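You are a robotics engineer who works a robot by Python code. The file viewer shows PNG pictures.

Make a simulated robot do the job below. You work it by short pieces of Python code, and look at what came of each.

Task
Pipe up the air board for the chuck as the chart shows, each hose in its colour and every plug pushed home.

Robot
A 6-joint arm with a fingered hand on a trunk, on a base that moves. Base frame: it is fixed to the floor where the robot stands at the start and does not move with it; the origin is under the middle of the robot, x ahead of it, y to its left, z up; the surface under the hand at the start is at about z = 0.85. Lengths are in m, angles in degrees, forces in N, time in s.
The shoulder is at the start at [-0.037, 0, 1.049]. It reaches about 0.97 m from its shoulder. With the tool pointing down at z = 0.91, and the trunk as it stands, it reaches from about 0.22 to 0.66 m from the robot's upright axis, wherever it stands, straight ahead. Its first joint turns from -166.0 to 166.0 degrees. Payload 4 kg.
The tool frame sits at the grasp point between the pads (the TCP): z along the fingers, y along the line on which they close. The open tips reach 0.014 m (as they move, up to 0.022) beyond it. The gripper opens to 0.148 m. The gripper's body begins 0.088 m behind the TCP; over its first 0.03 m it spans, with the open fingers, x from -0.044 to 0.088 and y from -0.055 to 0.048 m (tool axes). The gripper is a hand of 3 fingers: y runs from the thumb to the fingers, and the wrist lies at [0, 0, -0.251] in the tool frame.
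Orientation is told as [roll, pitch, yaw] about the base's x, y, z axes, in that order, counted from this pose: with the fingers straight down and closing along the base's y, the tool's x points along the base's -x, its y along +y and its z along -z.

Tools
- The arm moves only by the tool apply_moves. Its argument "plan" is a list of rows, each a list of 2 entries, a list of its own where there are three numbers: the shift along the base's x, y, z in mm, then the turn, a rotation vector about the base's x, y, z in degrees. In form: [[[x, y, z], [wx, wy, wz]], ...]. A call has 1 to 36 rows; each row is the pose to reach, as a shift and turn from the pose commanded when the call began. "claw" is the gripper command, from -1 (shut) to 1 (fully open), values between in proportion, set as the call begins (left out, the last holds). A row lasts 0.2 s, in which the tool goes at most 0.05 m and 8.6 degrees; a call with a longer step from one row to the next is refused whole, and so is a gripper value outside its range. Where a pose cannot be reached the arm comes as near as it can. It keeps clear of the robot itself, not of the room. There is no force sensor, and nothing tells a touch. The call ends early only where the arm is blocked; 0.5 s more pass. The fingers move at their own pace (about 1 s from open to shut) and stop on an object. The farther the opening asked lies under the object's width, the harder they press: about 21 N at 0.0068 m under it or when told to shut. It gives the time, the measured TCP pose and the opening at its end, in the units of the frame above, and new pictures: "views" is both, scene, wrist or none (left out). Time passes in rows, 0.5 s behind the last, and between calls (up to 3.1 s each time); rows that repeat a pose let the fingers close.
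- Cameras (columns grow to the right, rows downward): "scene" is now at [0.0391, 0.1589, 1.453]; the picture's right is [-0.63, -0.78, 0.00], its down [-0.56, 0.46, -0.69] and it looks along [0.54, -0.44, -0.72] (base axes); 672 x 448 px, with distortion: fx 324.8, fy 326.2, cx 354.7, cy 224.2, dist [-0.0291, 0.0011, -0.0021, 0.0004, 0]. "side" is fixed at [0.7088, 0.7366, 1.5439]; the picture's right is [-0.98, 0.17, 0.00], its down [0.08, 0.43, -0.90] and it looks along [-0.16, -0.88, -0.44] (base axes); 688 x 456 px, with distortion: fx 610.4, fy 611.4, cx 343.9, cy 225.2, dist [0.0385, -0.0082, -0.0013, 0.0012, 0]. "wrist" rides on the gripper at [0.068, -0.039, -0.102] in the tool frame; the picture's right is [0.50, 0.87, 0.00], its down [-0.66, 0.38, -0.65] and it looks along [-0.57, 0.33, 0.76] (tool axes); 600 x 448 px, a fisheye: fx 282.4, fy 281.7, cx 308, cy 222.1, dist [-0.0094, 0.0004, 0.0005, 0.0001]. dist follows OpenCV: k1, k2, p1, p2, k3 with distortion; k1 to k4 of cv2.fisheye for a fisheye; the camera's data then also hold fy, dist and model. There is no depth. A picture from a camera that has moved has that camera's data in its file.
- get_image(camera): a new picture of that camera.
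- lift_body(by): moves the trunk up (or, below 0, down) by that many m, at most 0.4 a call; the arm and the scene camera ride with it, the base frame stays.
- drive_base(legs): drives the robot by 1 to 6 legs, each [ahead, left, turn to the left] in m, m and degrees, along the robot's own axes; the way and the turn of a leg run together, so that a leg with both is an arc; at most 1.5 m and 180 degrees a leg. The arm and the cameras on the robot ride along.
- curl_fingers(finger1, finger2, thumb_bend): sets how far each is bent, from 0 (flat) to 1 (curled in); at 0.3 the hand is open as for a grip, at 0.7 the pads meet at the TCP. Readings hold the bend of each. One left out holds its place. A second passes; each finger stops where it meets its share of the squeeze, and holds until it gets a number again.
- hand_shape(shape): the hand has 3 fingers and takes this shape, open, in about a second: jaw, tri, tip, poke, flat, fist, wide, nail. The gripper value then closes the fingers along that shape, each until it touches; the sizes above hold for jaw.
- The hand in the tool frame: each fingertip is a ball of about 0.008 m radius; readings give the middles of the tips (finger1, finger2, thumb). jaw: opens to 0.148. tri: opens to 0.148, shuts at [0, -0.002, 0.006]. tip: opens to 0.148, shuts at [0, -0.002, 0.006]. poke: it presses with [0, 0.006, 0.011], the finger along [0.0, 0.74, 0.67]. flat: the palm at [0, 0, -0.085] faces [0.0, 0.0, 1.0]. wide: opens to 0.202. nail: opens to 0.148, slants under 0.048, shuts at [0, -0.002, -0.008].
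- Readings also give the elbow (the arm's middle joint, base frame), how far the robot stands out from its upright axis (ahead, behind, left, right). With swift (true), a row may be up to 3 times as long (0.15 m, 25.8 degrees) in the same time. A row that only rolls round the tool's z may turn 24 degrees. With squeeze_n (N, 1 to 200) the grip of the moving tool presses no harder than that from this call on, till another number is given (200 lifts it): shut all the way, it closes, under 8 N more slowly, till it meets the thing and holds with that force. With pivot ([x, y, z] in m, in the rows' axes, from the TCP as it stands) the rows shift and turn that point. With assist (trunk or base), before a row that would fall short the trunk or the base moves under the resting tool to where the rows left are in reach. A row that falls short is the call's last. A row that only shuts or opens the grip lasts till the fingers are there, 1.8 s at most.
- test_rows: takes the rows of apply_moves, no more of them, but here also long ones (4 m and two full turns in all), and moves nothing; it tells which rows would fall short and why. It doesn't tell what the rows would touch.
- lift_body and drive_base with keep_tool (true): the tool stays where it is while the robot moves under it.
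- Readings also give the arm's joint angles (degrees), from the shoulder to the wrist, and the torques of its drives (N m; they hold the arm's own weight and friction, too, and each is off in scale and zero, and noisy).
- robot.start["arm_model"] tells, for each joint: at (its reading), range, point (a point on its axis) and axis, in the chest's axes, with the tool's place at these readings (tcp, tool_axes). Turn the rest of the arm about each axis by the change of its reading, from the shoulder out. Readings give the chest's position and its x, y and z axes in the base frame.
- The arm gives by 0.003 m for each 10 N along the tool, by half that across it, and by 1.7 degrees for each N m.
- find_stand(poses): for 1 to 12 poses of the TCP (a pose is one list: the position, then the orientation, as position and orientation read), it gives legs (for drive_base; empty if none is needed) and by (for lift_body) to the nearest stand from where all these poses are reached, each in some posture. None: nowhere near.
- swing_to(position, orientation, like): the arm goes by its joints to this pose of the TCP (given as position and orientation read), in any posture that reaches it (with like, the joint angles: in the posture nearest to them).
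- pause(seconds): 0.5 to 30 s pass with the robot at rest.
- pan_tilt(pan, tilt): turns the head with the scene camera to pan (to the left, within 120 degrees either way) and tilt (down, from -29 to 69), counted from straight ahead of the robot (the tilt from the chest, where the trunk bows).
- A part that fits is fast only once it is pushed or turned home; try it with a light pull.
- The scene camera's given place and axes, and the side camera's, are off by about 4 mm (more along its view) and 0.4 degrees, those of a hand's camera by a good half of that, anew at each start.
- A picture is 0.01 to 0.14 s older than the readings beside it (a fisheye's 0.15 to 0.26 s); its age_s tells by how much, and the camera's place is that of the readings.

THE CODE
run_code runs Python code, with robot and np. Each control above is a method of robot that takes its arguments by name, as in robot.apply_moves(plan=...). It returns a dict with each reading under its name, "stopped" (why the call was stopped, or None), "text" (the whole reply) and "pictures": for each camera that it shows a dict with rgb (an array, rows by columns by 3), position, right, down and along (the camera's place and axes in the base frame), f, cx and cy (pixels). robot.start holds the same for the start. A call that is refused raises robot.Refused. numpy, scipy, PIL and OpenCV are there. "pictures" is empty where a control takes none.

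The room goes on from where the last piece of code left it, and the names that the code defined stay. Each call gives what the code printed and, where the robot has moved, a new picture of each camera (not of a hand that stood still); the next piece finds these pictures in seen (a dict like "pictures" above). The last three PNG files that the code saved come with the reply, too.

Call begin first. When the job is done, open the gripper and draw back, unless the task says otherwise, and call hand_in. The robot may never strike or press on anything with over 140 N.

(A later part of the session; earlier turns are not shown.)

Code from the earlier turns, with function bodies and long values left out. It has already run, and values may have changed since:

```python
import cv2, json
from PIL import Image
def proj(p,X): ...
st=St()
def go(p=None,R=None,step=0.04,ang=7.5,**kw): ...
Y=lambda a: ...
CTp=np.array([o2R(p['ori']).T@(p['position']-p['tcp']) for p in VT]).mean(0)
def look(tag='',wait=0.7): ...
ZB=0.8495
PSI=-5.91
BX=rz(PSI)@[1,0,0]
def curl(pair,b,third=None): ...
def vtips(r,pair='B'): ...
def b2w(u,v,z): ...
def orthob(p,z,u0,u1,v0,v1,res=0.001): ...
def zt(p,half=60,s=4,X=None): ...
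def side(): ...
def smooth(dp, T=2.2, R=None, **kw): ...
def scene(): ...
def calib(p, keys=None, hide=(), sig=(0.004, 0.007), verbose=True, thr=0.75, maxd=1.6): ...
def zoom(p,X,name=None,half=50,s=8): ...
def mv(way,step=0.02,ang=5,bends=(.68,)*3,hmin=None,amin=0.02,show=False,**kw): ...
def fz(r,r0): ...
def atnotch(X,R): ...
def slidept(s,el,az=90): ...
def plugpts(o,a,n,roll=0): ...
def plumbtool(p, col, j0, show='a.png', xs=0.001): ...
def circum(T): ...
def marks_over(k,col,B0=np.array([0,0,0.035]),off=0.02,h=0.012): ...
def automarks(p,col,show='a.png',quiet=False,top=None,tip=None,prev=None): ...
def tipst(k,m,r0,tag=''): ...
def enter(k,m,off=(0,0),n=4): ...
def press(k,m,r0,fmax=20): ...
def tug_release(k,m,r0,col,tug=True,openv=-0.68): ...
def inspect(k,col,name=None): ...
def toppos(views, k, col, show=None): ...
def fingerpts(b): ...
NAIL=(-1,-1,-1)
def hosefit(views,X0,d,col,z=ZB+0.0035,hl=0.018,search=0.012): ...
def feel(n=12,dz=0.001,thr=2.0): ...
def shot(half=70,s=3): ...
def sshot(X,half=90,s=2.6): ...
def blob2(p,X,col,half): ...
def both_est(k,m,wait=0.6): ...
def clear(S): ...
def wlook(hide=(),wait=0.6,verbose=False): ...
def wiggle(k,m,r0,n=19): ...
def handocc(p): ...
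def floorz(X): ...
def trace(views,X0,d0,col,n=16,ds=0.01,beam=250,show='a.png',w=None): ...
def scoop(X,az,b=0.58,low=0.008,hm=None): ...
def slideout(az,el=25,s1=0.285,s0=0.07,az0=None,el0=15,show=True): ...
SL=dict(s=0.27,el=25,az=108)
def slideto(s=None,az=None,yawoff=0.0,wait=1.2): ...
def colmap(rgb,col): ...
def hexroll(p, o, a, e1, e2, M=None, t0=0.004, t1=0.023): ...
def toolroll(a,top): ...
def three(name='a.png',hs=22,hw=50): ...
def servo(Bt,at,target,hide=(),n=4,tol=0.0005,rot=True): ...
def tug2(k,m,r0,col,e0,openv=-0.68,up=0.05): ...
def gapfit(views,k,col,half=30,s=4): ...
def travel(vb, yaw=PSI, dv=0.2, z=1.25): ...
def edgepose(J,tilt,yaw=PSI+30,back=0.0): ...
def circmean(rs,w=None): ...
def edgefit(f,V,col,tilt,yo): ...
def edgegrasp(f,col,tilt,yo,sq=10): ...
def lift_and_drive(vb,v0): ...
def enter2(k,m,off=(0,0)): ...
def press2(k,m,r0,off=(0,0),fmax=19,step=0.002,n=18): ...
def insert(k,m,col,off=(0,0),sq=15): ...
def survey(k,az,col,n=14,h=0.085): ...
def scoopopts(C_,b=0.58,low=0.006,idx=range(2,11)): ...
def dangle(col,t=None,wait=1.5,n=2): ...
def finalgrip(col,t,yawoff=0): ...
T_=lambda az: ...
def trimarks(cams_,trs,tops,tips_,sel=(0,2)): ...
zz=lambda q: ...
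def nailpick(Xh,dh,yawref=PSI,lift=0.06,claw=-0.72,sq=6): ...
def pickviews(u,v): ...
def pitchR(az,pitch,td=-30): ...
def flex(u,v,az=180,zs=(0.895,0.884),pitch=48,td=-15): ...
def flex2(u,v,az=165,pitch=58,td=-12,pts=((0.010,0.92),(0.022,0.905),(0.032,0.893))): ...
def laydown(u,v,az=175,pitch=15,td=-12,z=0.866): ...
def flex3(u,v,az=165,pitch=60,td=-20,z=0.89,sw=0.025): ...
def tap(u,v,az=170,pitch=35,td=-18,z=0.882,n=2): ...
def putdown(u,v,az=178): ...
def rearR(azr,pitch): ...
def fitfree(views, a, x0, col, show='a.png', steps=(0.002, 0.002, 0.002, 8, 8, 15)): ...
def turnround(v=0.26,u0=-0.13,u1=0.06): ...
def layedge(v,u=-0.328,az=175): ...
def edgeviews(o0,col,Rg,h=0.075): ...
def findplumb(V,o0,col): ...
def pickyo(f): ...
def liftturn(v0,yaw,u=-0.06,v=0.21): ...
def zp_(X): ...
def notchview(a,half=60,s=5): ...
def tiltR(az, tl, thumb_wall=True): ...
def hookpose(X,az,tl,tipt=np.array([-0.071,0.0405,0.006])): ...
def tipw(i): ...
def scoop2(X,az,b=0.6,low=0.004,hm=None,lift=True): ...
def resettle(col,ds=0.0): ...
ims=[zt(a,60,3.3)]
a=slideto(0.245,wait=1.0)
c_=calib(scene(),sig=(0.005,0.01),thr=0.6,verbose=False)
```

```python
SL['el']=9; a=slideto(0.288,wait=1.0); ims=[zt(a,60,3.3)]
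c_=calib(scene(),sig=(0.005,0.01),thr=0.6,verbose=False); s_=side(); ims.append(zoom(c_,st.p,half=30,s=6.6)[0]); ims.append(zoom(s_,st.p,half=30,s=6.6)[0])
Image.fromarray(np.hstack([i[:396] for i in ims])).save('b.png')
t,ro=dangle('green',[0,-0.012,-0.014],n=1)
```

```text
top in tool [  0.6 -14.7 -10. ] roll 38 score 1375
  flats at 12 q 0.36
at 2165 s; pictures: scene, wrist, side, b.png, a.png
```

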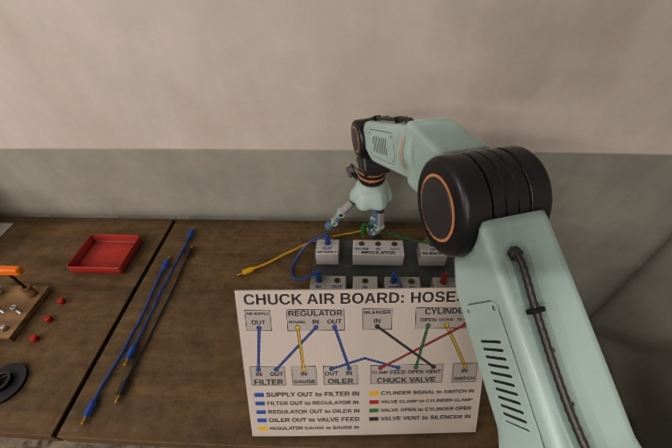

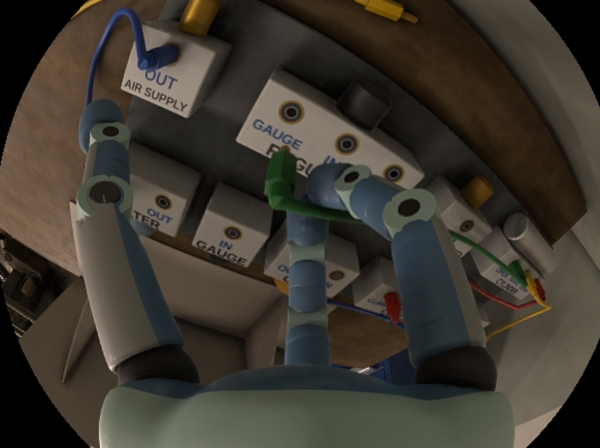

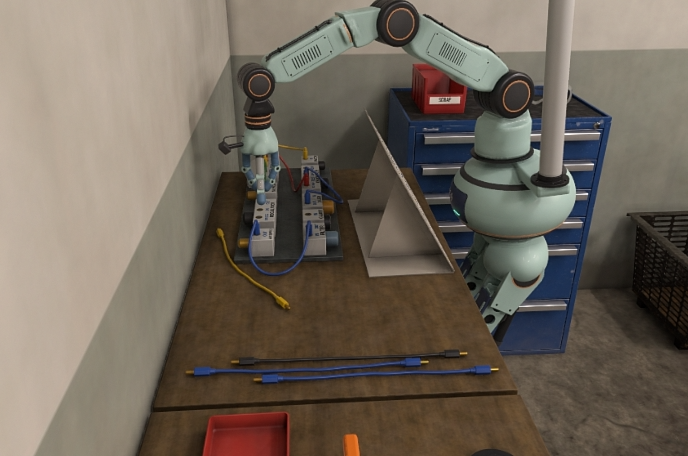

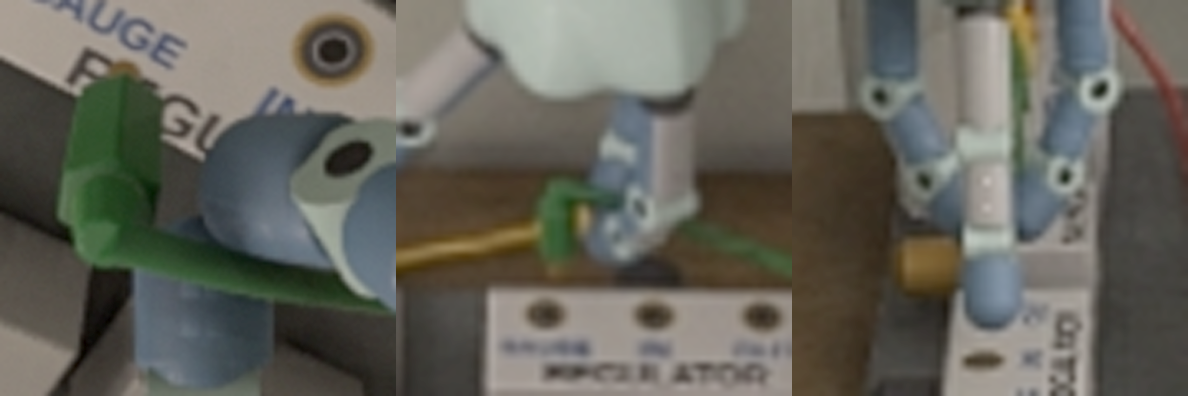

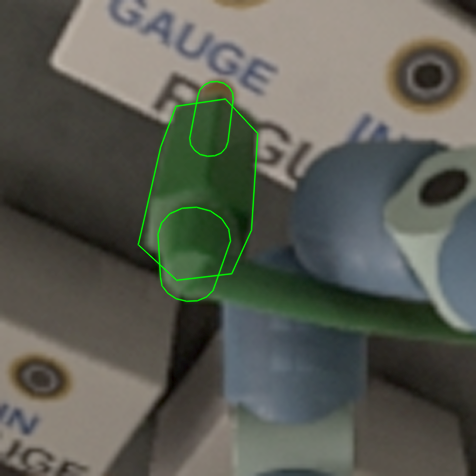

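```python
SL['el']=19; a=slideto(0.293,az=109,wait=0.5)
t,ro=dangle('green',[0,-0.014,-0.013],n=2)
```

```text
top in tool [  0.9 -13.5  -9.3] roll 29 score 1362
  flats at 28 q 0.24
top in tool [  1.  -13.5  -9.5] roll 29 score 1367
  flats at 28 q 0.24
at 2176 s; pictures: scene, wrist, side, a.png
```

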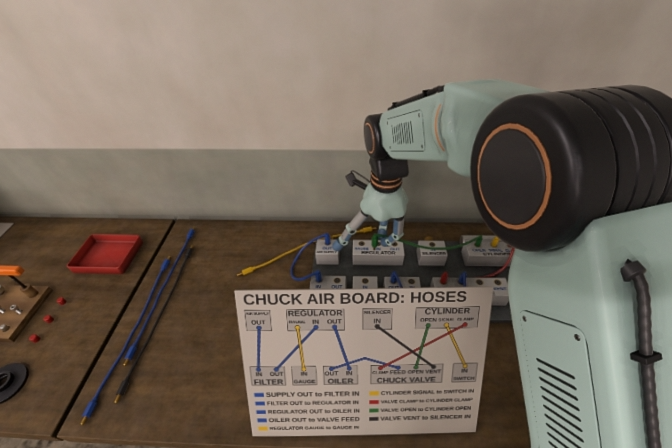

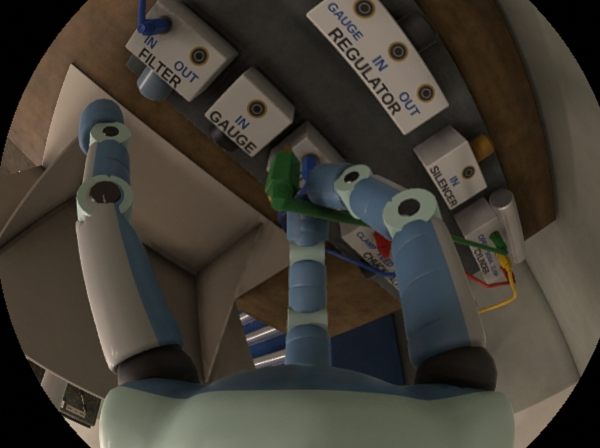

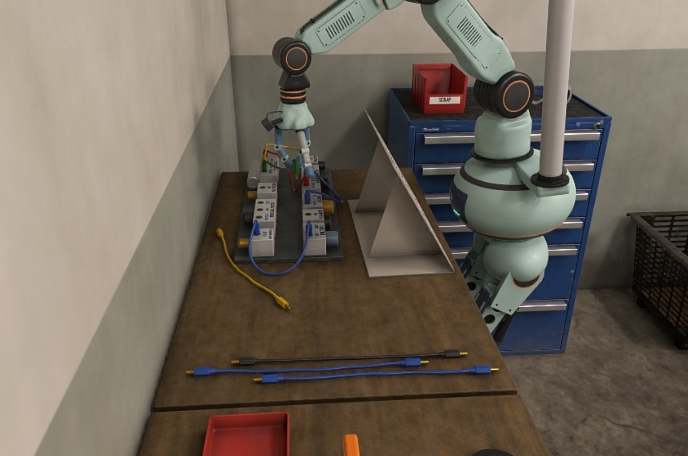

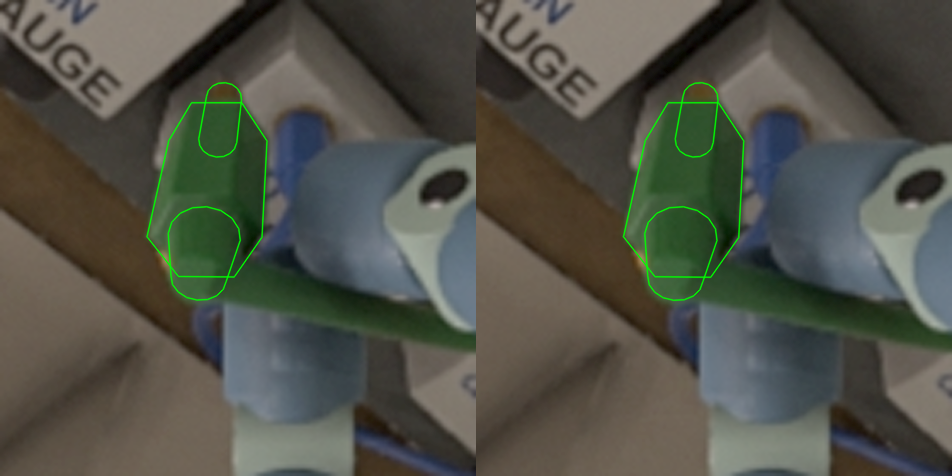

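```python
SL['el']=28; a=slideto(0.294,wait=0.5)
t,ro=dangle('green',[0,-0.013,-0.012],n=1)
if -0.017<t[2]<-0.0095 and abs(ro-30)<10:
    m=finalgrip('green',t)
    print(m and (m['ok'],m['A'].round(4),m['B'].round(4),m['a'].round(3)))
```

```text
top in tool [  0.7 -12.2 -10.6] roll 31 score 1295
  flats at 30 q 0.26
top in tool [  0.8 -11.8 -10.7] roll 32 score 1263
(28, 0.4408291592357923) {'s': np.float64(0.29499006042821363), 'el': 28, 'az': 109}
[[10.1, 8.6, 7.5], [-7.4, 5.1, 6.5], [-0.8, -14.9, 8.9]]
[[8.2, 9.6, 7.8], [-5.4, 4.0, 4.0], [-0.3, -14.4, 7.8]] 0.0021
top [  4.5  -2.  -13.8] tip [ 2.1 -2.  36.1] tilt x,y [-2.8  0. ] res [ 0.  -0.1 -0.2 -0. ]
   px [307.4 215. ] [305.3 160.9] scores 0.86 0.48
(np.True_, array([ 0.0045, -0.002 , -0.0138]), array([ 0.0021, -0.002 ,  0.0361]), array([-0.049,  0.   ,  0.999]))
at 2193 s; pictures: scene, wrist, side, a.png
```

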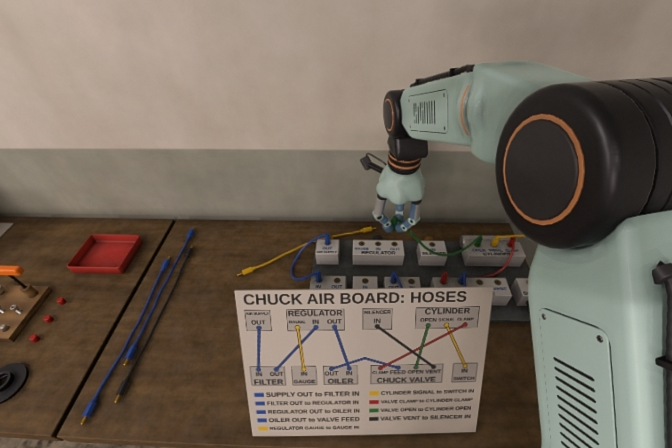

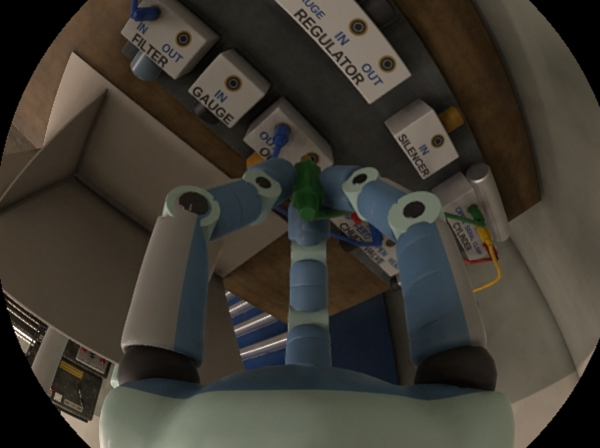

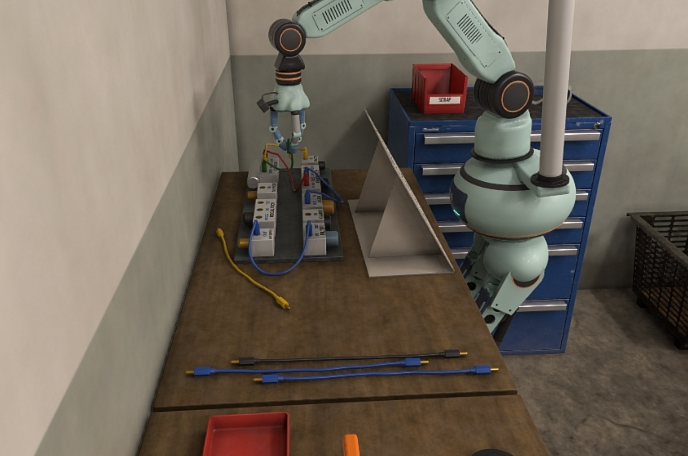

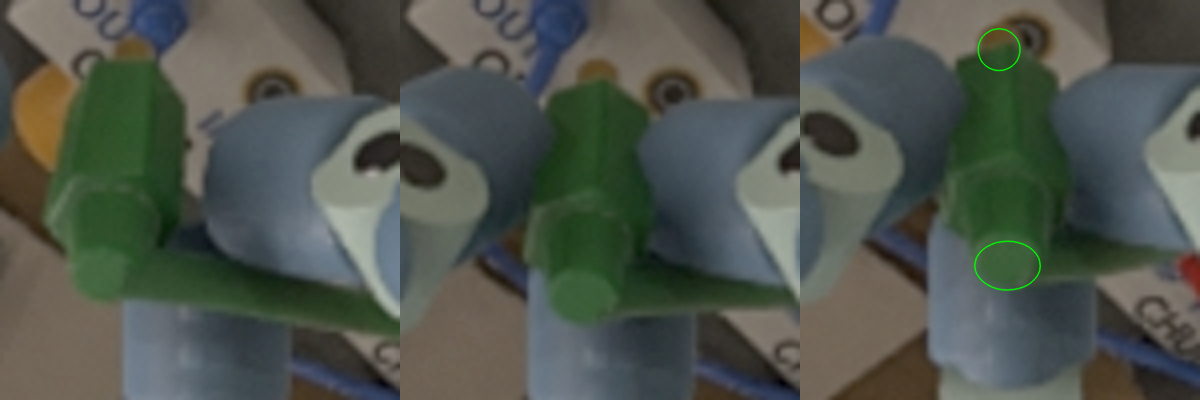

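```python
way=[(b2w(0.03,-0.23,1.11),T_(135)),(b2w(0.015,-0.30,1.125),T_(175)),(b2w(0.0,-0.37,1.11),T_(215)),(b2w(-0.005,-0.40,1.06),T_(240)),(b2w(-0.012,-0.392,1.0),T_(240))]
mv(way,step=0.012,ang=5,show=True); a=look(wait=1.0); print(st.r['opening'],vtips(st.r,'A').tolist())
m2=automarks(a,'green',show='a.png')
```

```text
end [ 11.  26.   0. 100.   1.  49. -71.] e 0.0000 marg [152.  90.  47. 163.  47.  93.] min|J6| 49 jump 7 arm {} hand {}
0.002 [[8.2, 9.6, 7.8], [-5.4, 4.0, 4.0], [-0.3, -14.4, 7.8]]
top [  3.6  -2.2 -13.4] tip [ 3.3 -1.6 36.6] tilt x,y [-0.3  0.7] res [-0.  -0.2 -0.3  0. ]
   px [305.8 215.6] [306.9 159.1] scores 0.78 0.53
at 2201 s; pictures: scene, wrist, side, a.png
```

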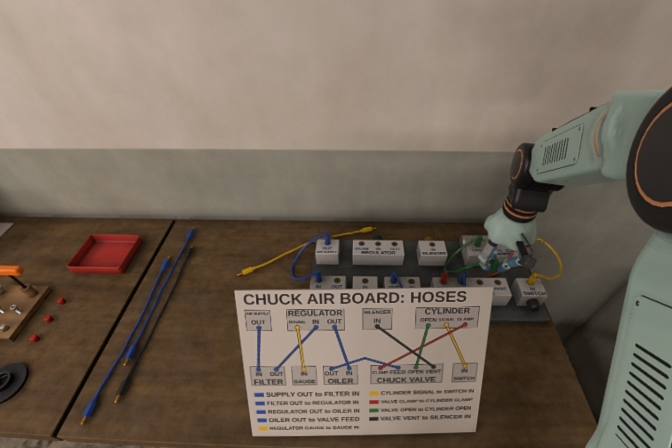

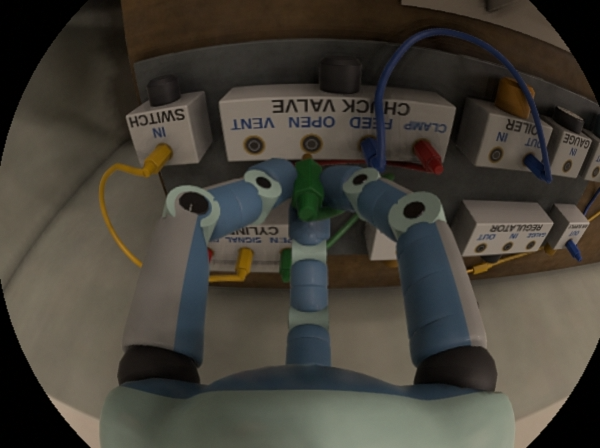

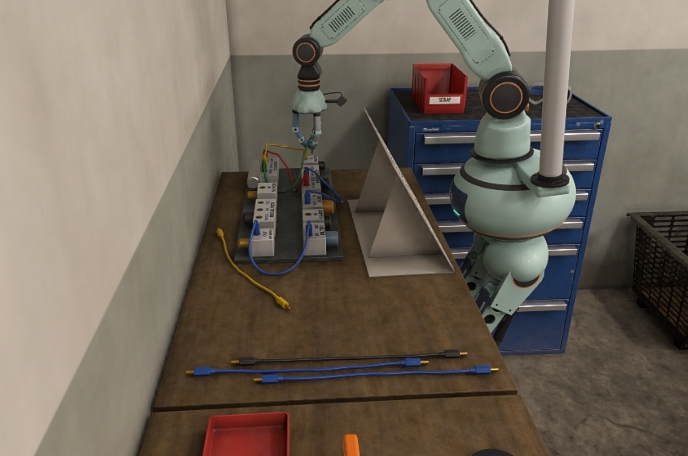

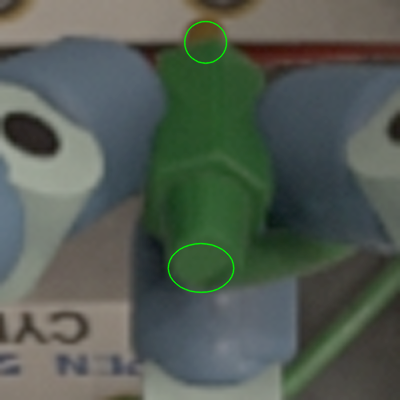

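```python
mv([(b2w(-0.02,-0.389,0.975),T_(240))],step=0.01); a=wlook(wait=0.7)
m=automarks(a,'green',show=None); s_=side()
X=a['tp']+a['tR']@m['B']; A_=a['tp']+a['tR']@m['A']
im,tr=zoom(s_,X+[0,0,0.02],half=25,s=12)
for P_ in (X,A_):
    q=(proj(s_,P_)[0]-tr[:2]+.5)*12-.5; cv2.circle(im,(int(q[0]),int(q[1])),4,(0,255,255),1)
for t_ in a['tips']:
    q=(proj(s_,a['tp']+a['tR']@t_)[0]-tr[:2]+.5)*12-.5; cv2.circle(im,(int(q[0]),int(q[1])),int(0.008/1.35*610*12),(255,0,255),1)
Image.fromarray(im).save('a.png'); Image.fromarray(m['im']).save('b.png')
```

```text
top [  5.   -3.3 -14.5] tip [ 2.9 -1.3 35.4] tilt x,y [-2.4  2.2] res [ 0.  -0.3 -0.6  0. ]
   px [305.2 214. ] [307.  160.8] scores 0.82 0.69
at 2203 s; pictures: scene, wrist, side, a.png, b.png
```

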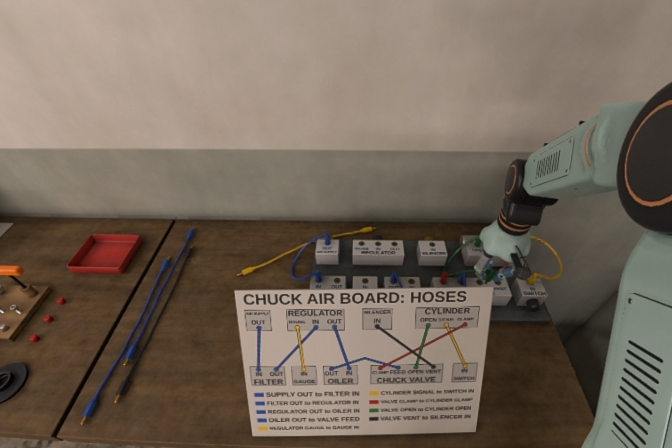

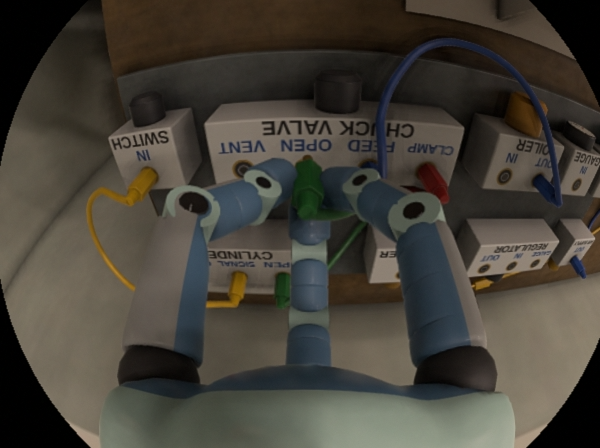

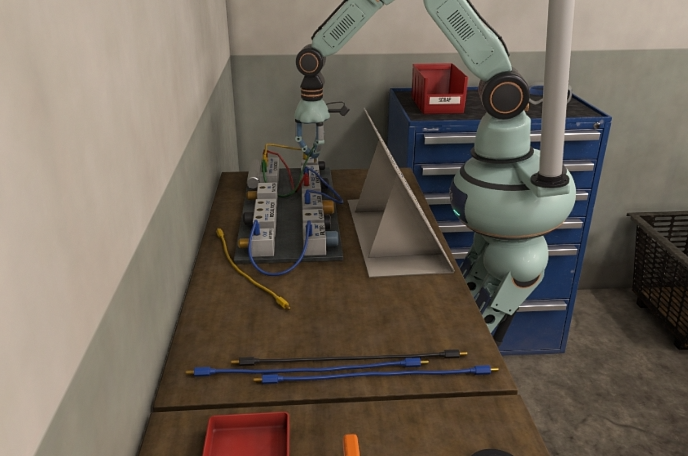

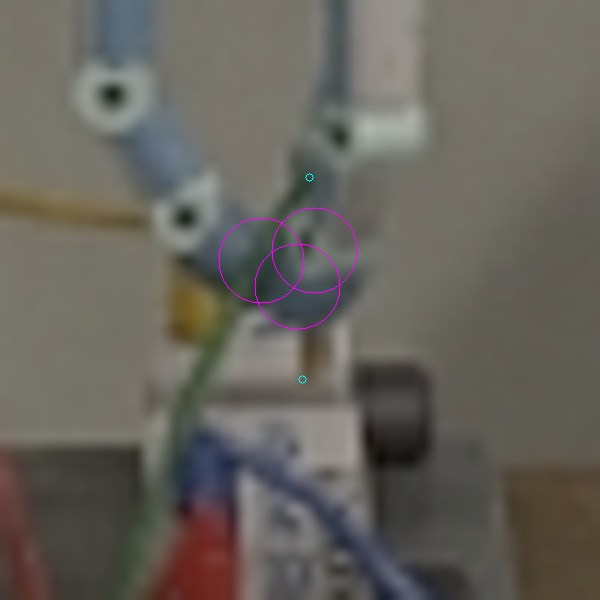

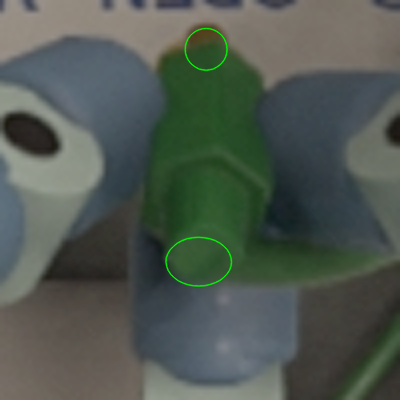

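```python
m=marks_over('VO','green',B0=np.array([0.003,-0.002,0.035])); Image.fromarray(m['im']).save('b.png')
m['B']=CTp+(m['B']-CTp)*(1-0.014); print(m['B'],m['a'])
ok=insert('VO',m,'green',sq=14) if m['ok'] else None
```

```text
top [  5.3  -3.7 -14.5] tip [ 2.4 -0.9 35.4] tilt x,y [-3.3  3.1] res [ 0.  -0.4 -0.7  0. ]
   px [304.7 213.1] [307.2 161.9] scores 0.77 0.61
[ 0.0034 -0.0014  0.0334] [-0.058   0.0549  0.9968]
servo [[-25.3, 1.0, 12.7], [-0.3, 0.4, 5.7]] tilt [-0.   0.2]
enter [([0.4, -0.4, -1.1], 0.6), ([0.5, -0.5, -1.7], 1.5), ([-0.0, -0.2, -2.9], 2.4), ([0.1, -0.2, -3.5], 4.0)]
press [(-5.4, 3.7), (-7.5, 5.0), (-8.4, 7.4), (-9.3, 9.1), (-9.6, 12.6), (-12.4, 10.7), (-14.1, 11.2), (-14.6, 13.9), (-14.9, 16.6), (-15.7, 22.8)] xy [ 0.6 -0.6] open 0.0035
tug [(-14.5, 8.0), (-14.3, 5.4), (-14.2, 2.7), (-13.8, -2.0), (-13.3, -4.0), (-15.1, 18.2)] HELD
VO done
at 2235 s; pictures: scene, wrist, side, b.png, a.png
```

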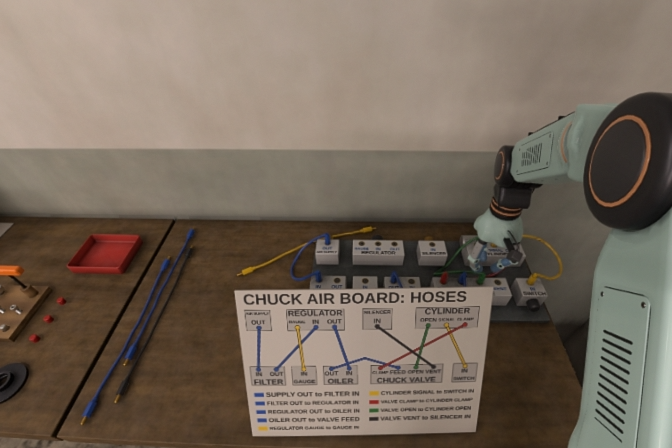

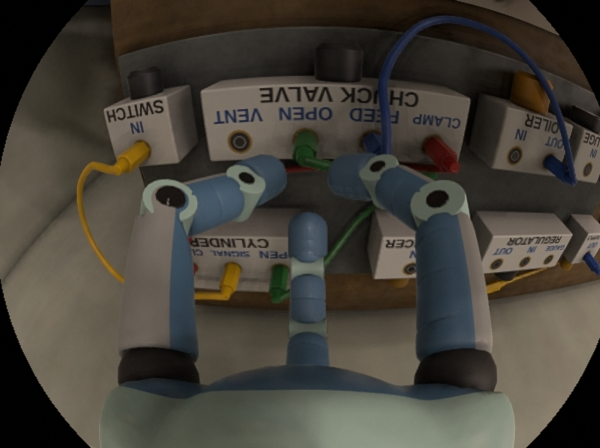

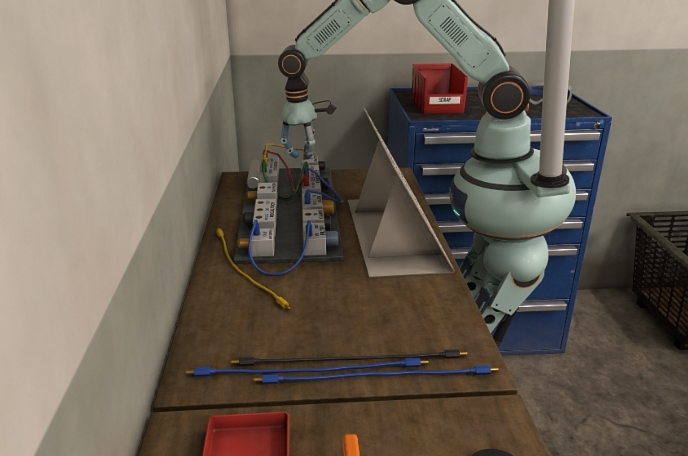

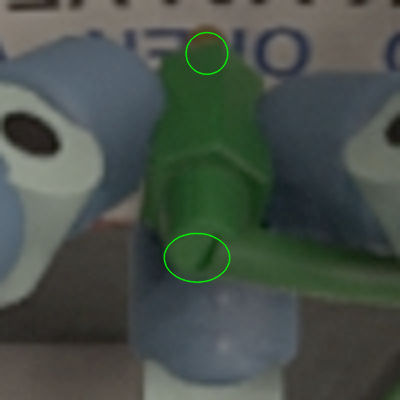

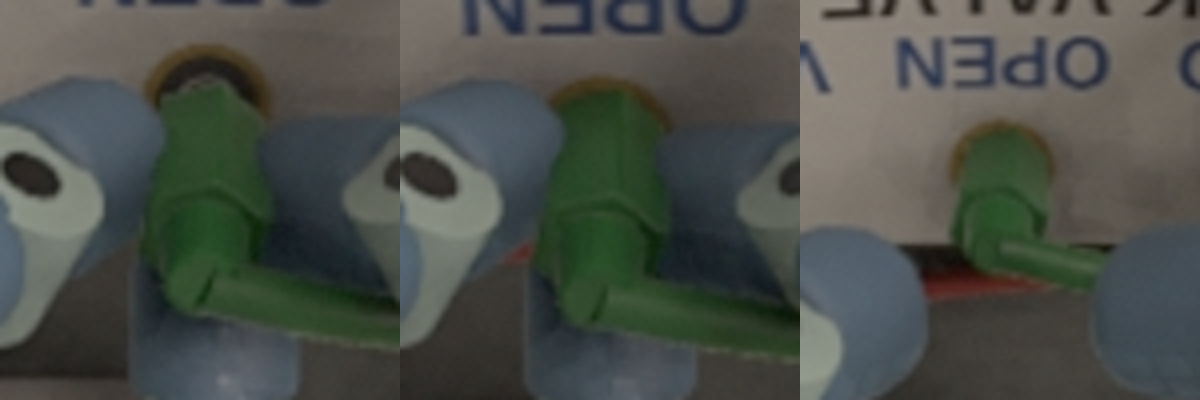

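```python
go(claw=-0.5,quiet=True); smooth([0,0,0.05],1.0)
travel(0.03,dv=0.25)
robot.hand_shape(shape='nail'); go(claw=-0.72,quiet=True)
mv([(b2w(0.0,0.33,1.1),Y(PSI)),(b2w(0.075,0.375,0.95),Y(PSI))],bends=NAIL,step=0.035,show=True); a1=look(wait=0.6)
mv([(b2w(0.065,0.37,0.91),Y(PSI))],bends=NAIL); a2=look(wait=0.6)
Xh,dh,im=hosefit([a1,a2],b2w(0.045,0.381,0),BX,'black',search=0.008)
Image.fromarray(im).save('a.png'); Image.fromarray(np.hstack([orthob(p,ZB+0.004,-0.05,0.2,0.28,0.5,res=0.0005) for p in (a1,a2)])).save('b.png')
```

```text
base [-0.5066  0.0317] -4.4 tcp [-0.0767  0.2889  1.25  ] [-30.4, 15.7, 0.0, 74.0, -2.8, 85.6, -58.4]
end [-29.  58.   0.  48.  -3.  69. -59.] e 0.0000 marg [134.  60.  46. 161.  32. 113.] min|J6| 68 jump 6 arm {} hand {}
hose b [ 45. 384. 853.] score 74
at 2253 s; pictures: scene, wrist, side, a.png, b.png
```

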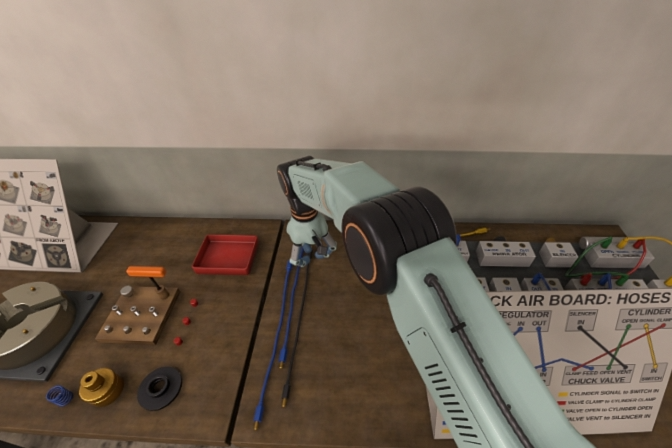

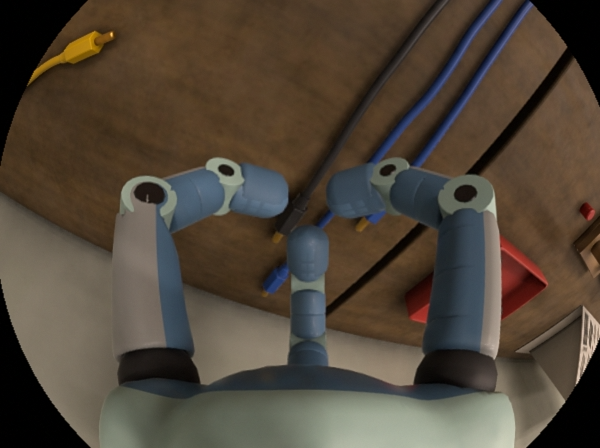

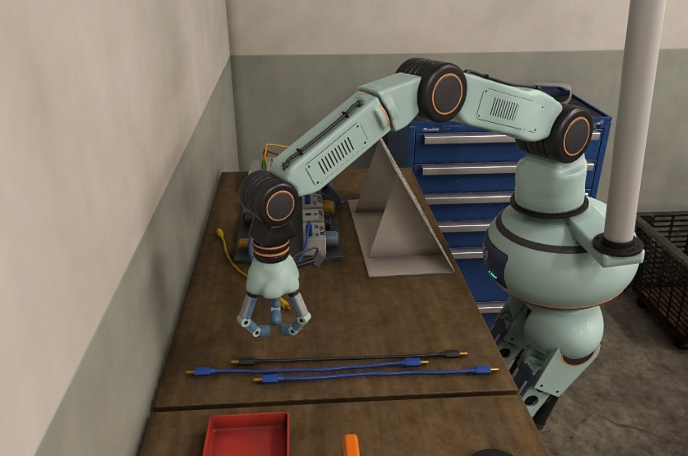

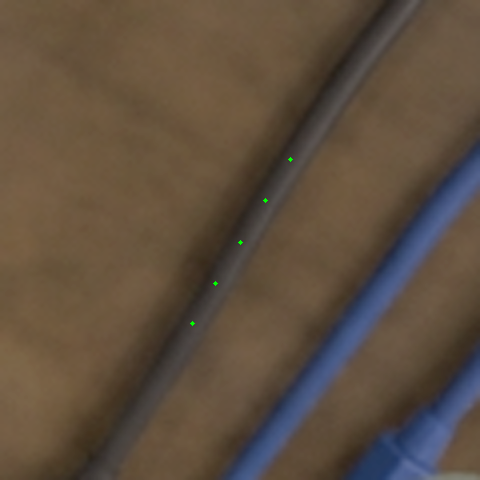

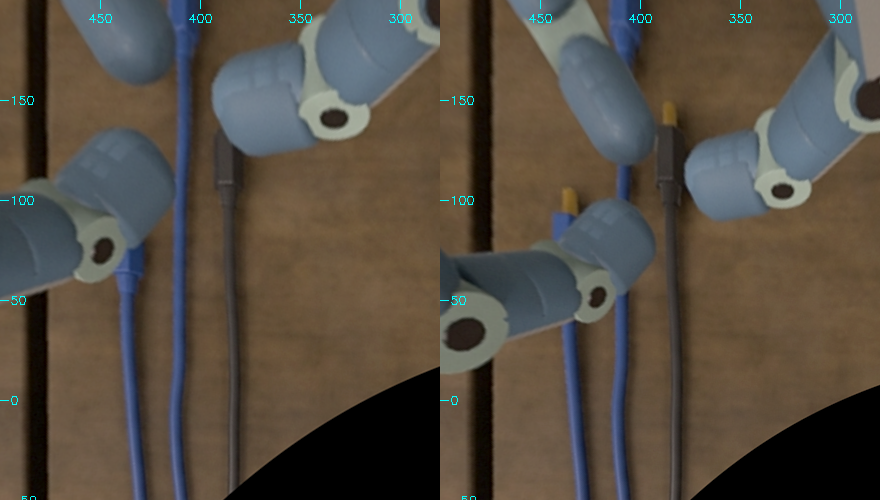

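```python
print(vtips(st.r,'A').tolist())
im=nailpick(Xh+0.002*BX,dh,yawref=PSI,lift=0.07,claw=-0.76); Image.fromarray(im).save('a.png')
s_=side(); Image.fromarray(zoom(s_,st.p,half=70,s=4)[0]).save('b.png')
```

```text
[[15.6, 9.4, -8.4], [-15.1, 9.8, -7.8], [0.1, -18.1, -8.1]]
feel steps 8 F 2.9 tcp z 0.9
[[10.4, 6.8, -6.7], [-9.1, 6.8, -7.5], [0.0, -9.7, -6.8]] 0.0031
at 2271 s; pictures: scene, wrist, side, a.png, b.png
```

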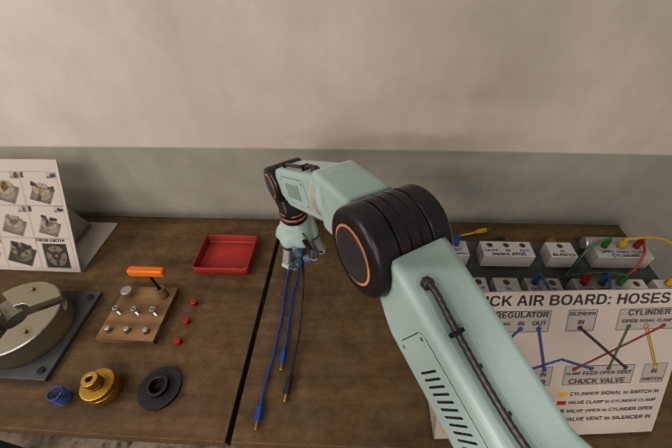

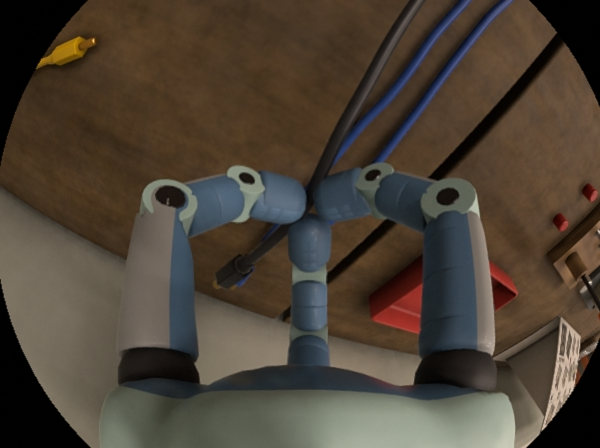

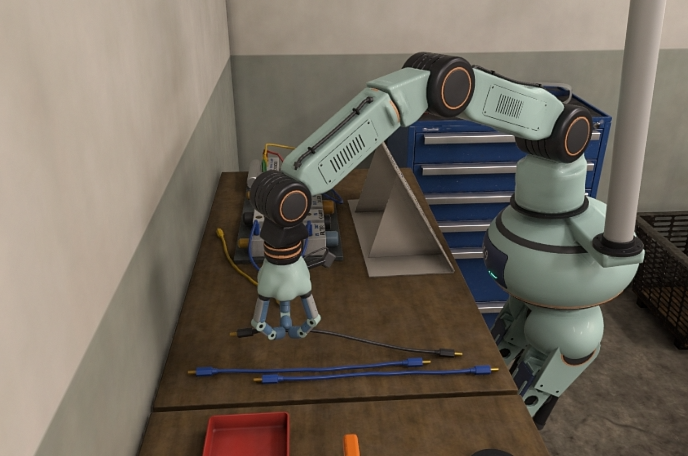

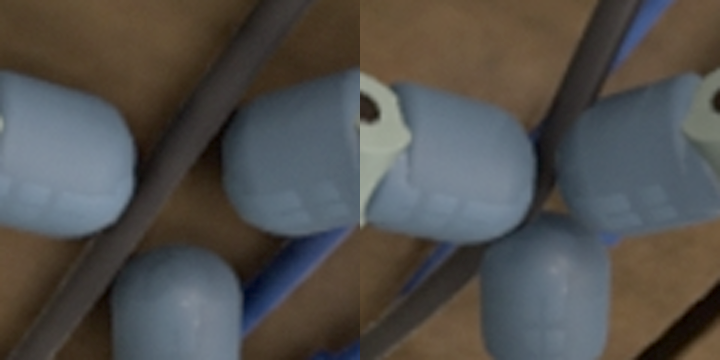

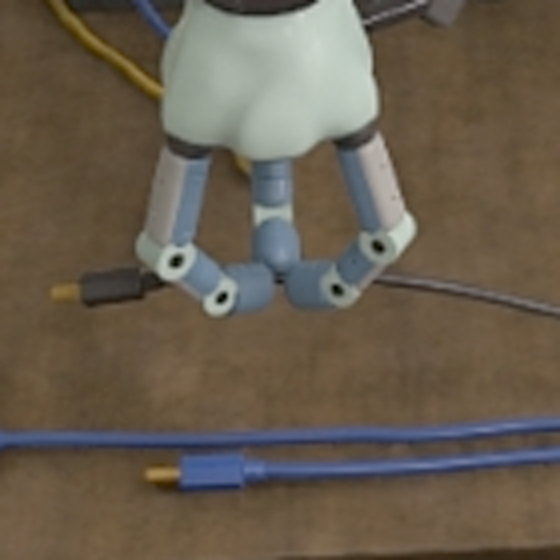

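```python
mv([(b2w(0.02,0.35,1.0),Y(PSI)),(b2w(-0.06,0.32,1.10),Y(PSI))],bends=NAIL,step=0.014,show=True); a=look(wait=0.6); ims=[side()['rgb'][130:400,150:520]]
mv([(b2w(-0.14,0.31,1.19),Y(PSI))],bends=NAIL,step=0.014); a=look(wait=1.0); ims.append(side()['rgb'][130:400,150:520])
Image.fromarray(cv2.resize(np.hstack(ims),None,fx=1.8,fy=1.8,interpolation=cv2.INTER_CUBIC)).save('a.png')
```

```text
end [-32.  24.   0.  86.  -3.  65. -56.] e 0.0000 marg [132.  65.  58. 161.  50. 113.] min|J6| 62 jump 4 arm {} hand {}
at 2279 s; pictures: scene, wrist, side, a.png
```

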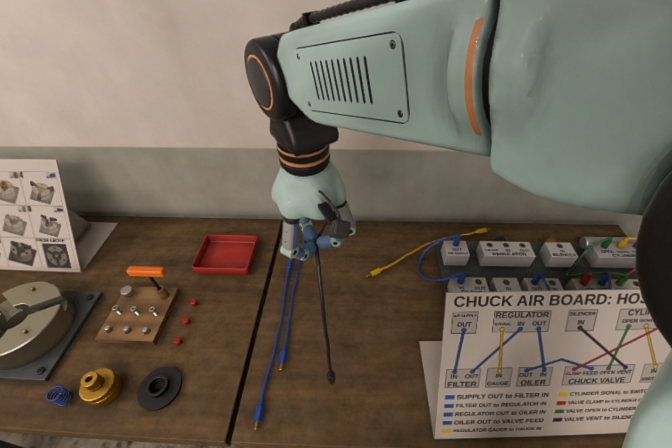

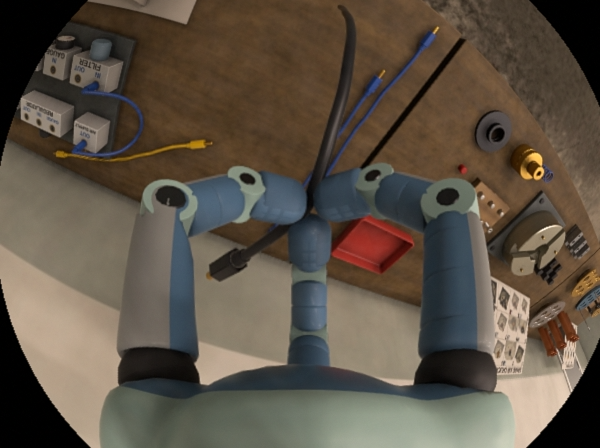

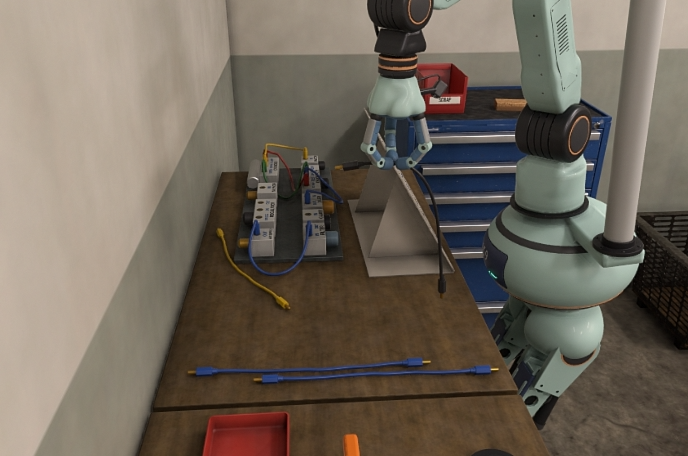

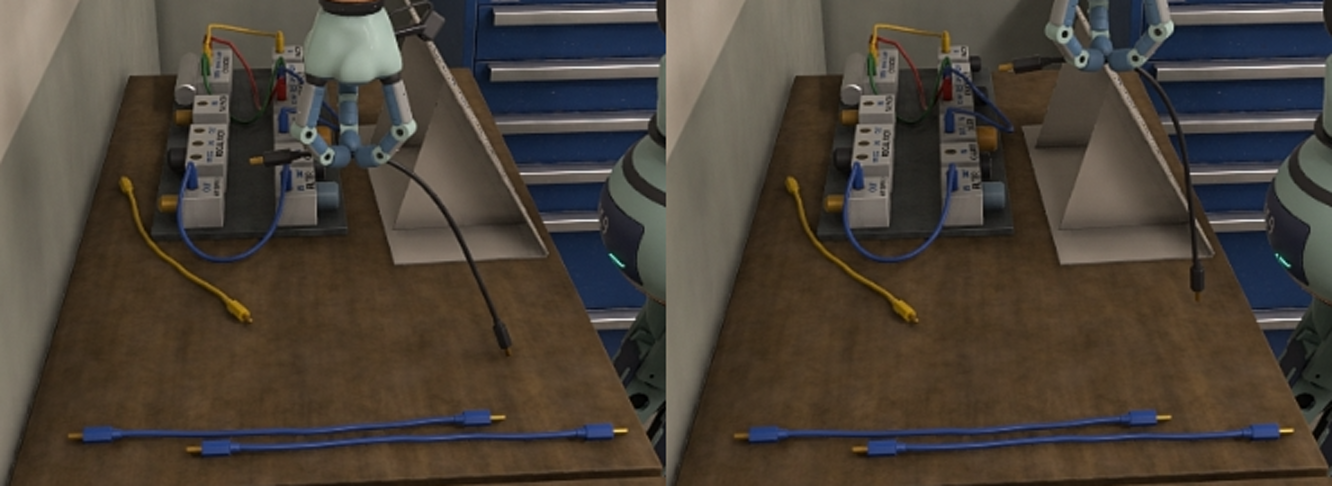

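```python
ims=[]
for u_,z_ in ((-0.12,1.13),(-0.12,1.08),(-0.11,1.03)):
    mv([(b2w(u_,0.31,z_),Y(PSI))],bends=NAIL,step=0.012); a=look(wait=0.6); ims.append(side()['rgb'][150:380,300:520])
Image.fromarray(cv2.resize(np.hstack(ims),None,fx=2,fy=2,interpolation=cv2.INTER_CUBIC)).save('a.png')
```

```text
at 2289 s; pictures: scene, wrist, side, a.png
```

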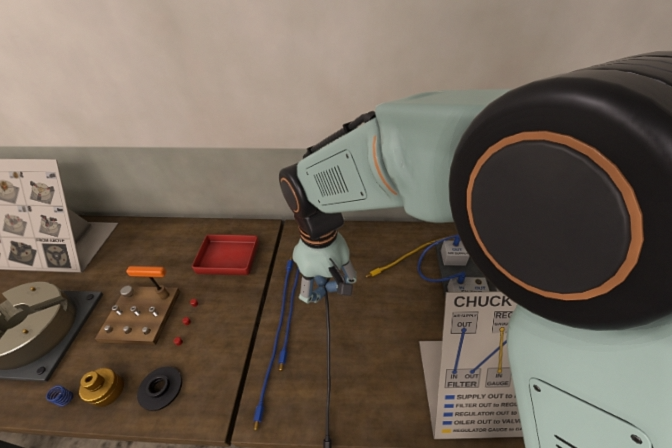

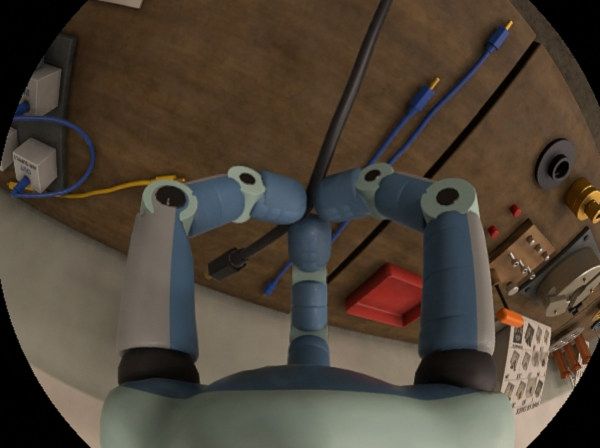

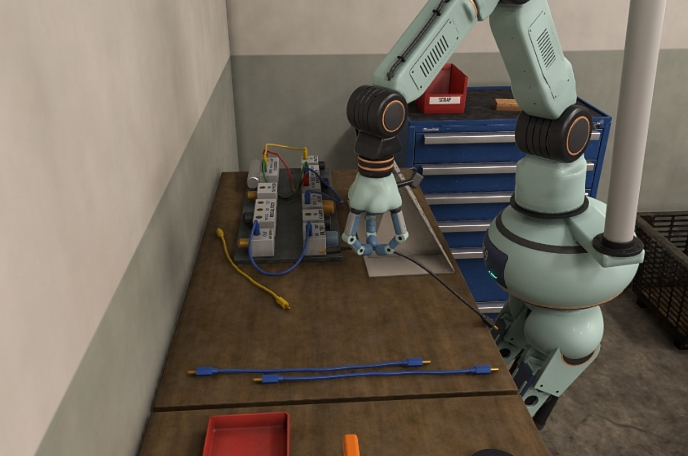

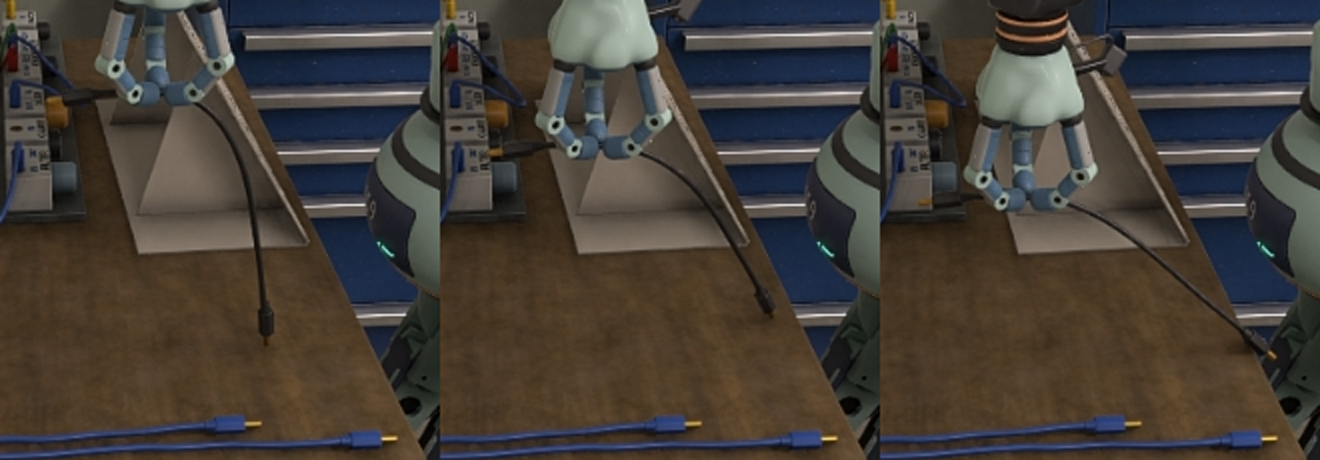

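```python
mv([(b2w(-0.04,0.30,0.97),Y(PSI)),(b2w(0.02,0.30,0.90),Y(PSI)),(b2w(0.025,0.30,0.857),Y(PSI))],bends=NAIL,step=0.014,show=True)
go(claw=-0.65,quiet=True); robot.pause(seconds=0.5); go(st.p+[0,0,0.06],step=0.012,quiet=True); go(claw=-0.72,quiet=True)
mv([(b2w(-0.165,0.315,0.95),Y(PSI))],bends=NAIL,step=0.03,show=True); a1=look(wait=0.6)
mv([(b2w(-0.175,0.305,0.91),Y(PSI))],bends=NAIL); a2=look(wait=0.6)
Image.fromarray(np.hstack([orthob(p,ZB+0.004,-0.34,-0.09,0.2,0.42,res=0.0005) for p in (a1,a2)])).save('b.png')
```

```text
end [-25.  52.   0.  77.  -3.  45. -62.] e 0.0000 marg [132.  66.  47. 160.  65. 110.] min|J6| 45 jump 4 arm {} hand {'bench': 7}
end [-37.  26.   0. 114.  -6.  36. -46.] e 0.0000 marg [127.  75.  33. 158.  67. 112.] min|J6| 36 jump 6 arm {} hand {}
at 2302 s; pictures: scene, wrist, side, b.png
```

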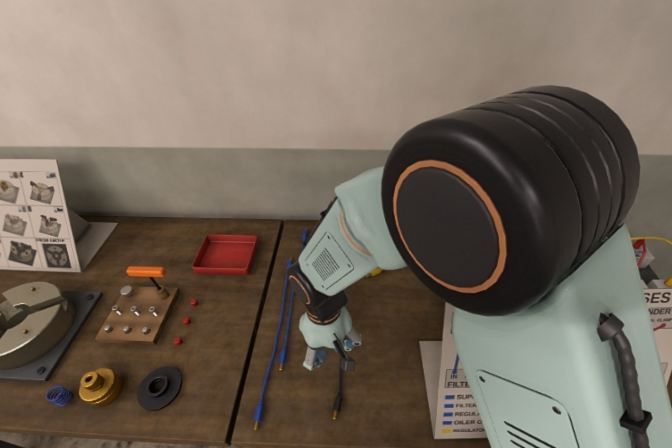

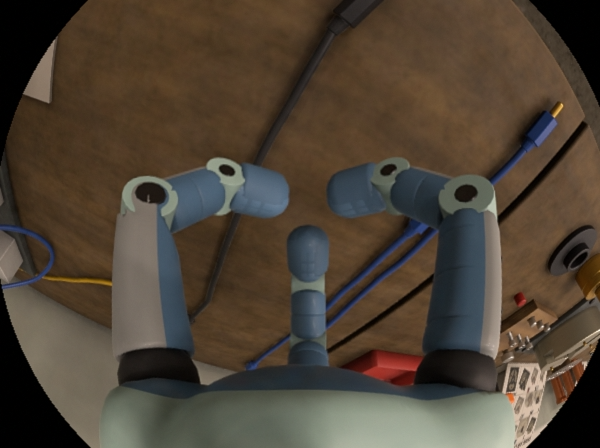

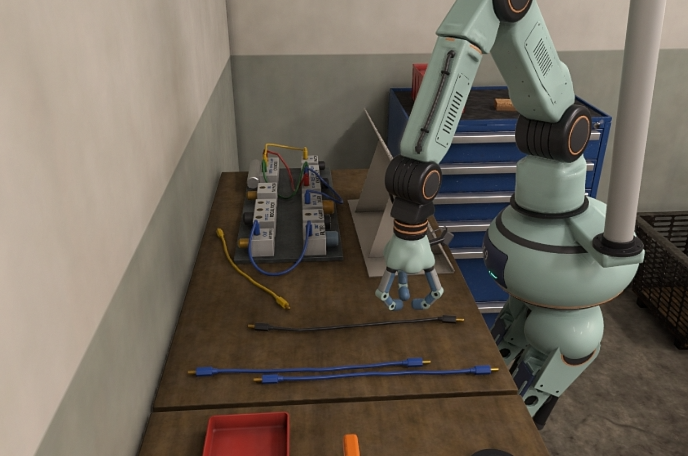

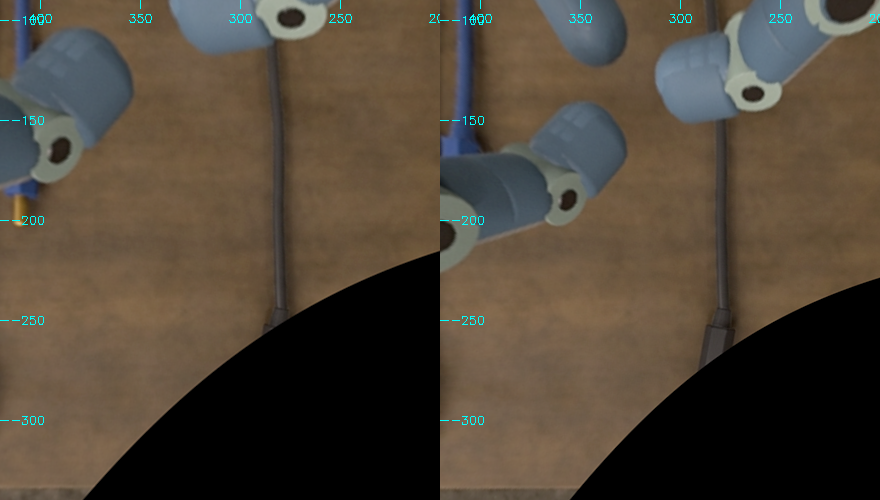

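```python
Xh,dh,im0=hosefit([a1,a2],b2w(-0.193,0.280,0),BX,'black',search=0.006)
im=nailpick(Xh,dh,yawref=PSI,lift=0.07); Image.fromarray(im).save('a.png')
s_=side(); Image.fromarray(zoom(s_,st.p,half=70,s=4)[0]).save('b.png')
```

```text
hose b [-193.   280.6  853. ] score 74
feel steps 7 F 2.9 tcp z 1.8
[[10.2, 5.1, -7.1], [-9.0, 6.3, -6.3], [0.1, -10.3, -7.4]] 0.0027
at 2320 s; pictures: scene, wrist, side, a.png, b.png
```

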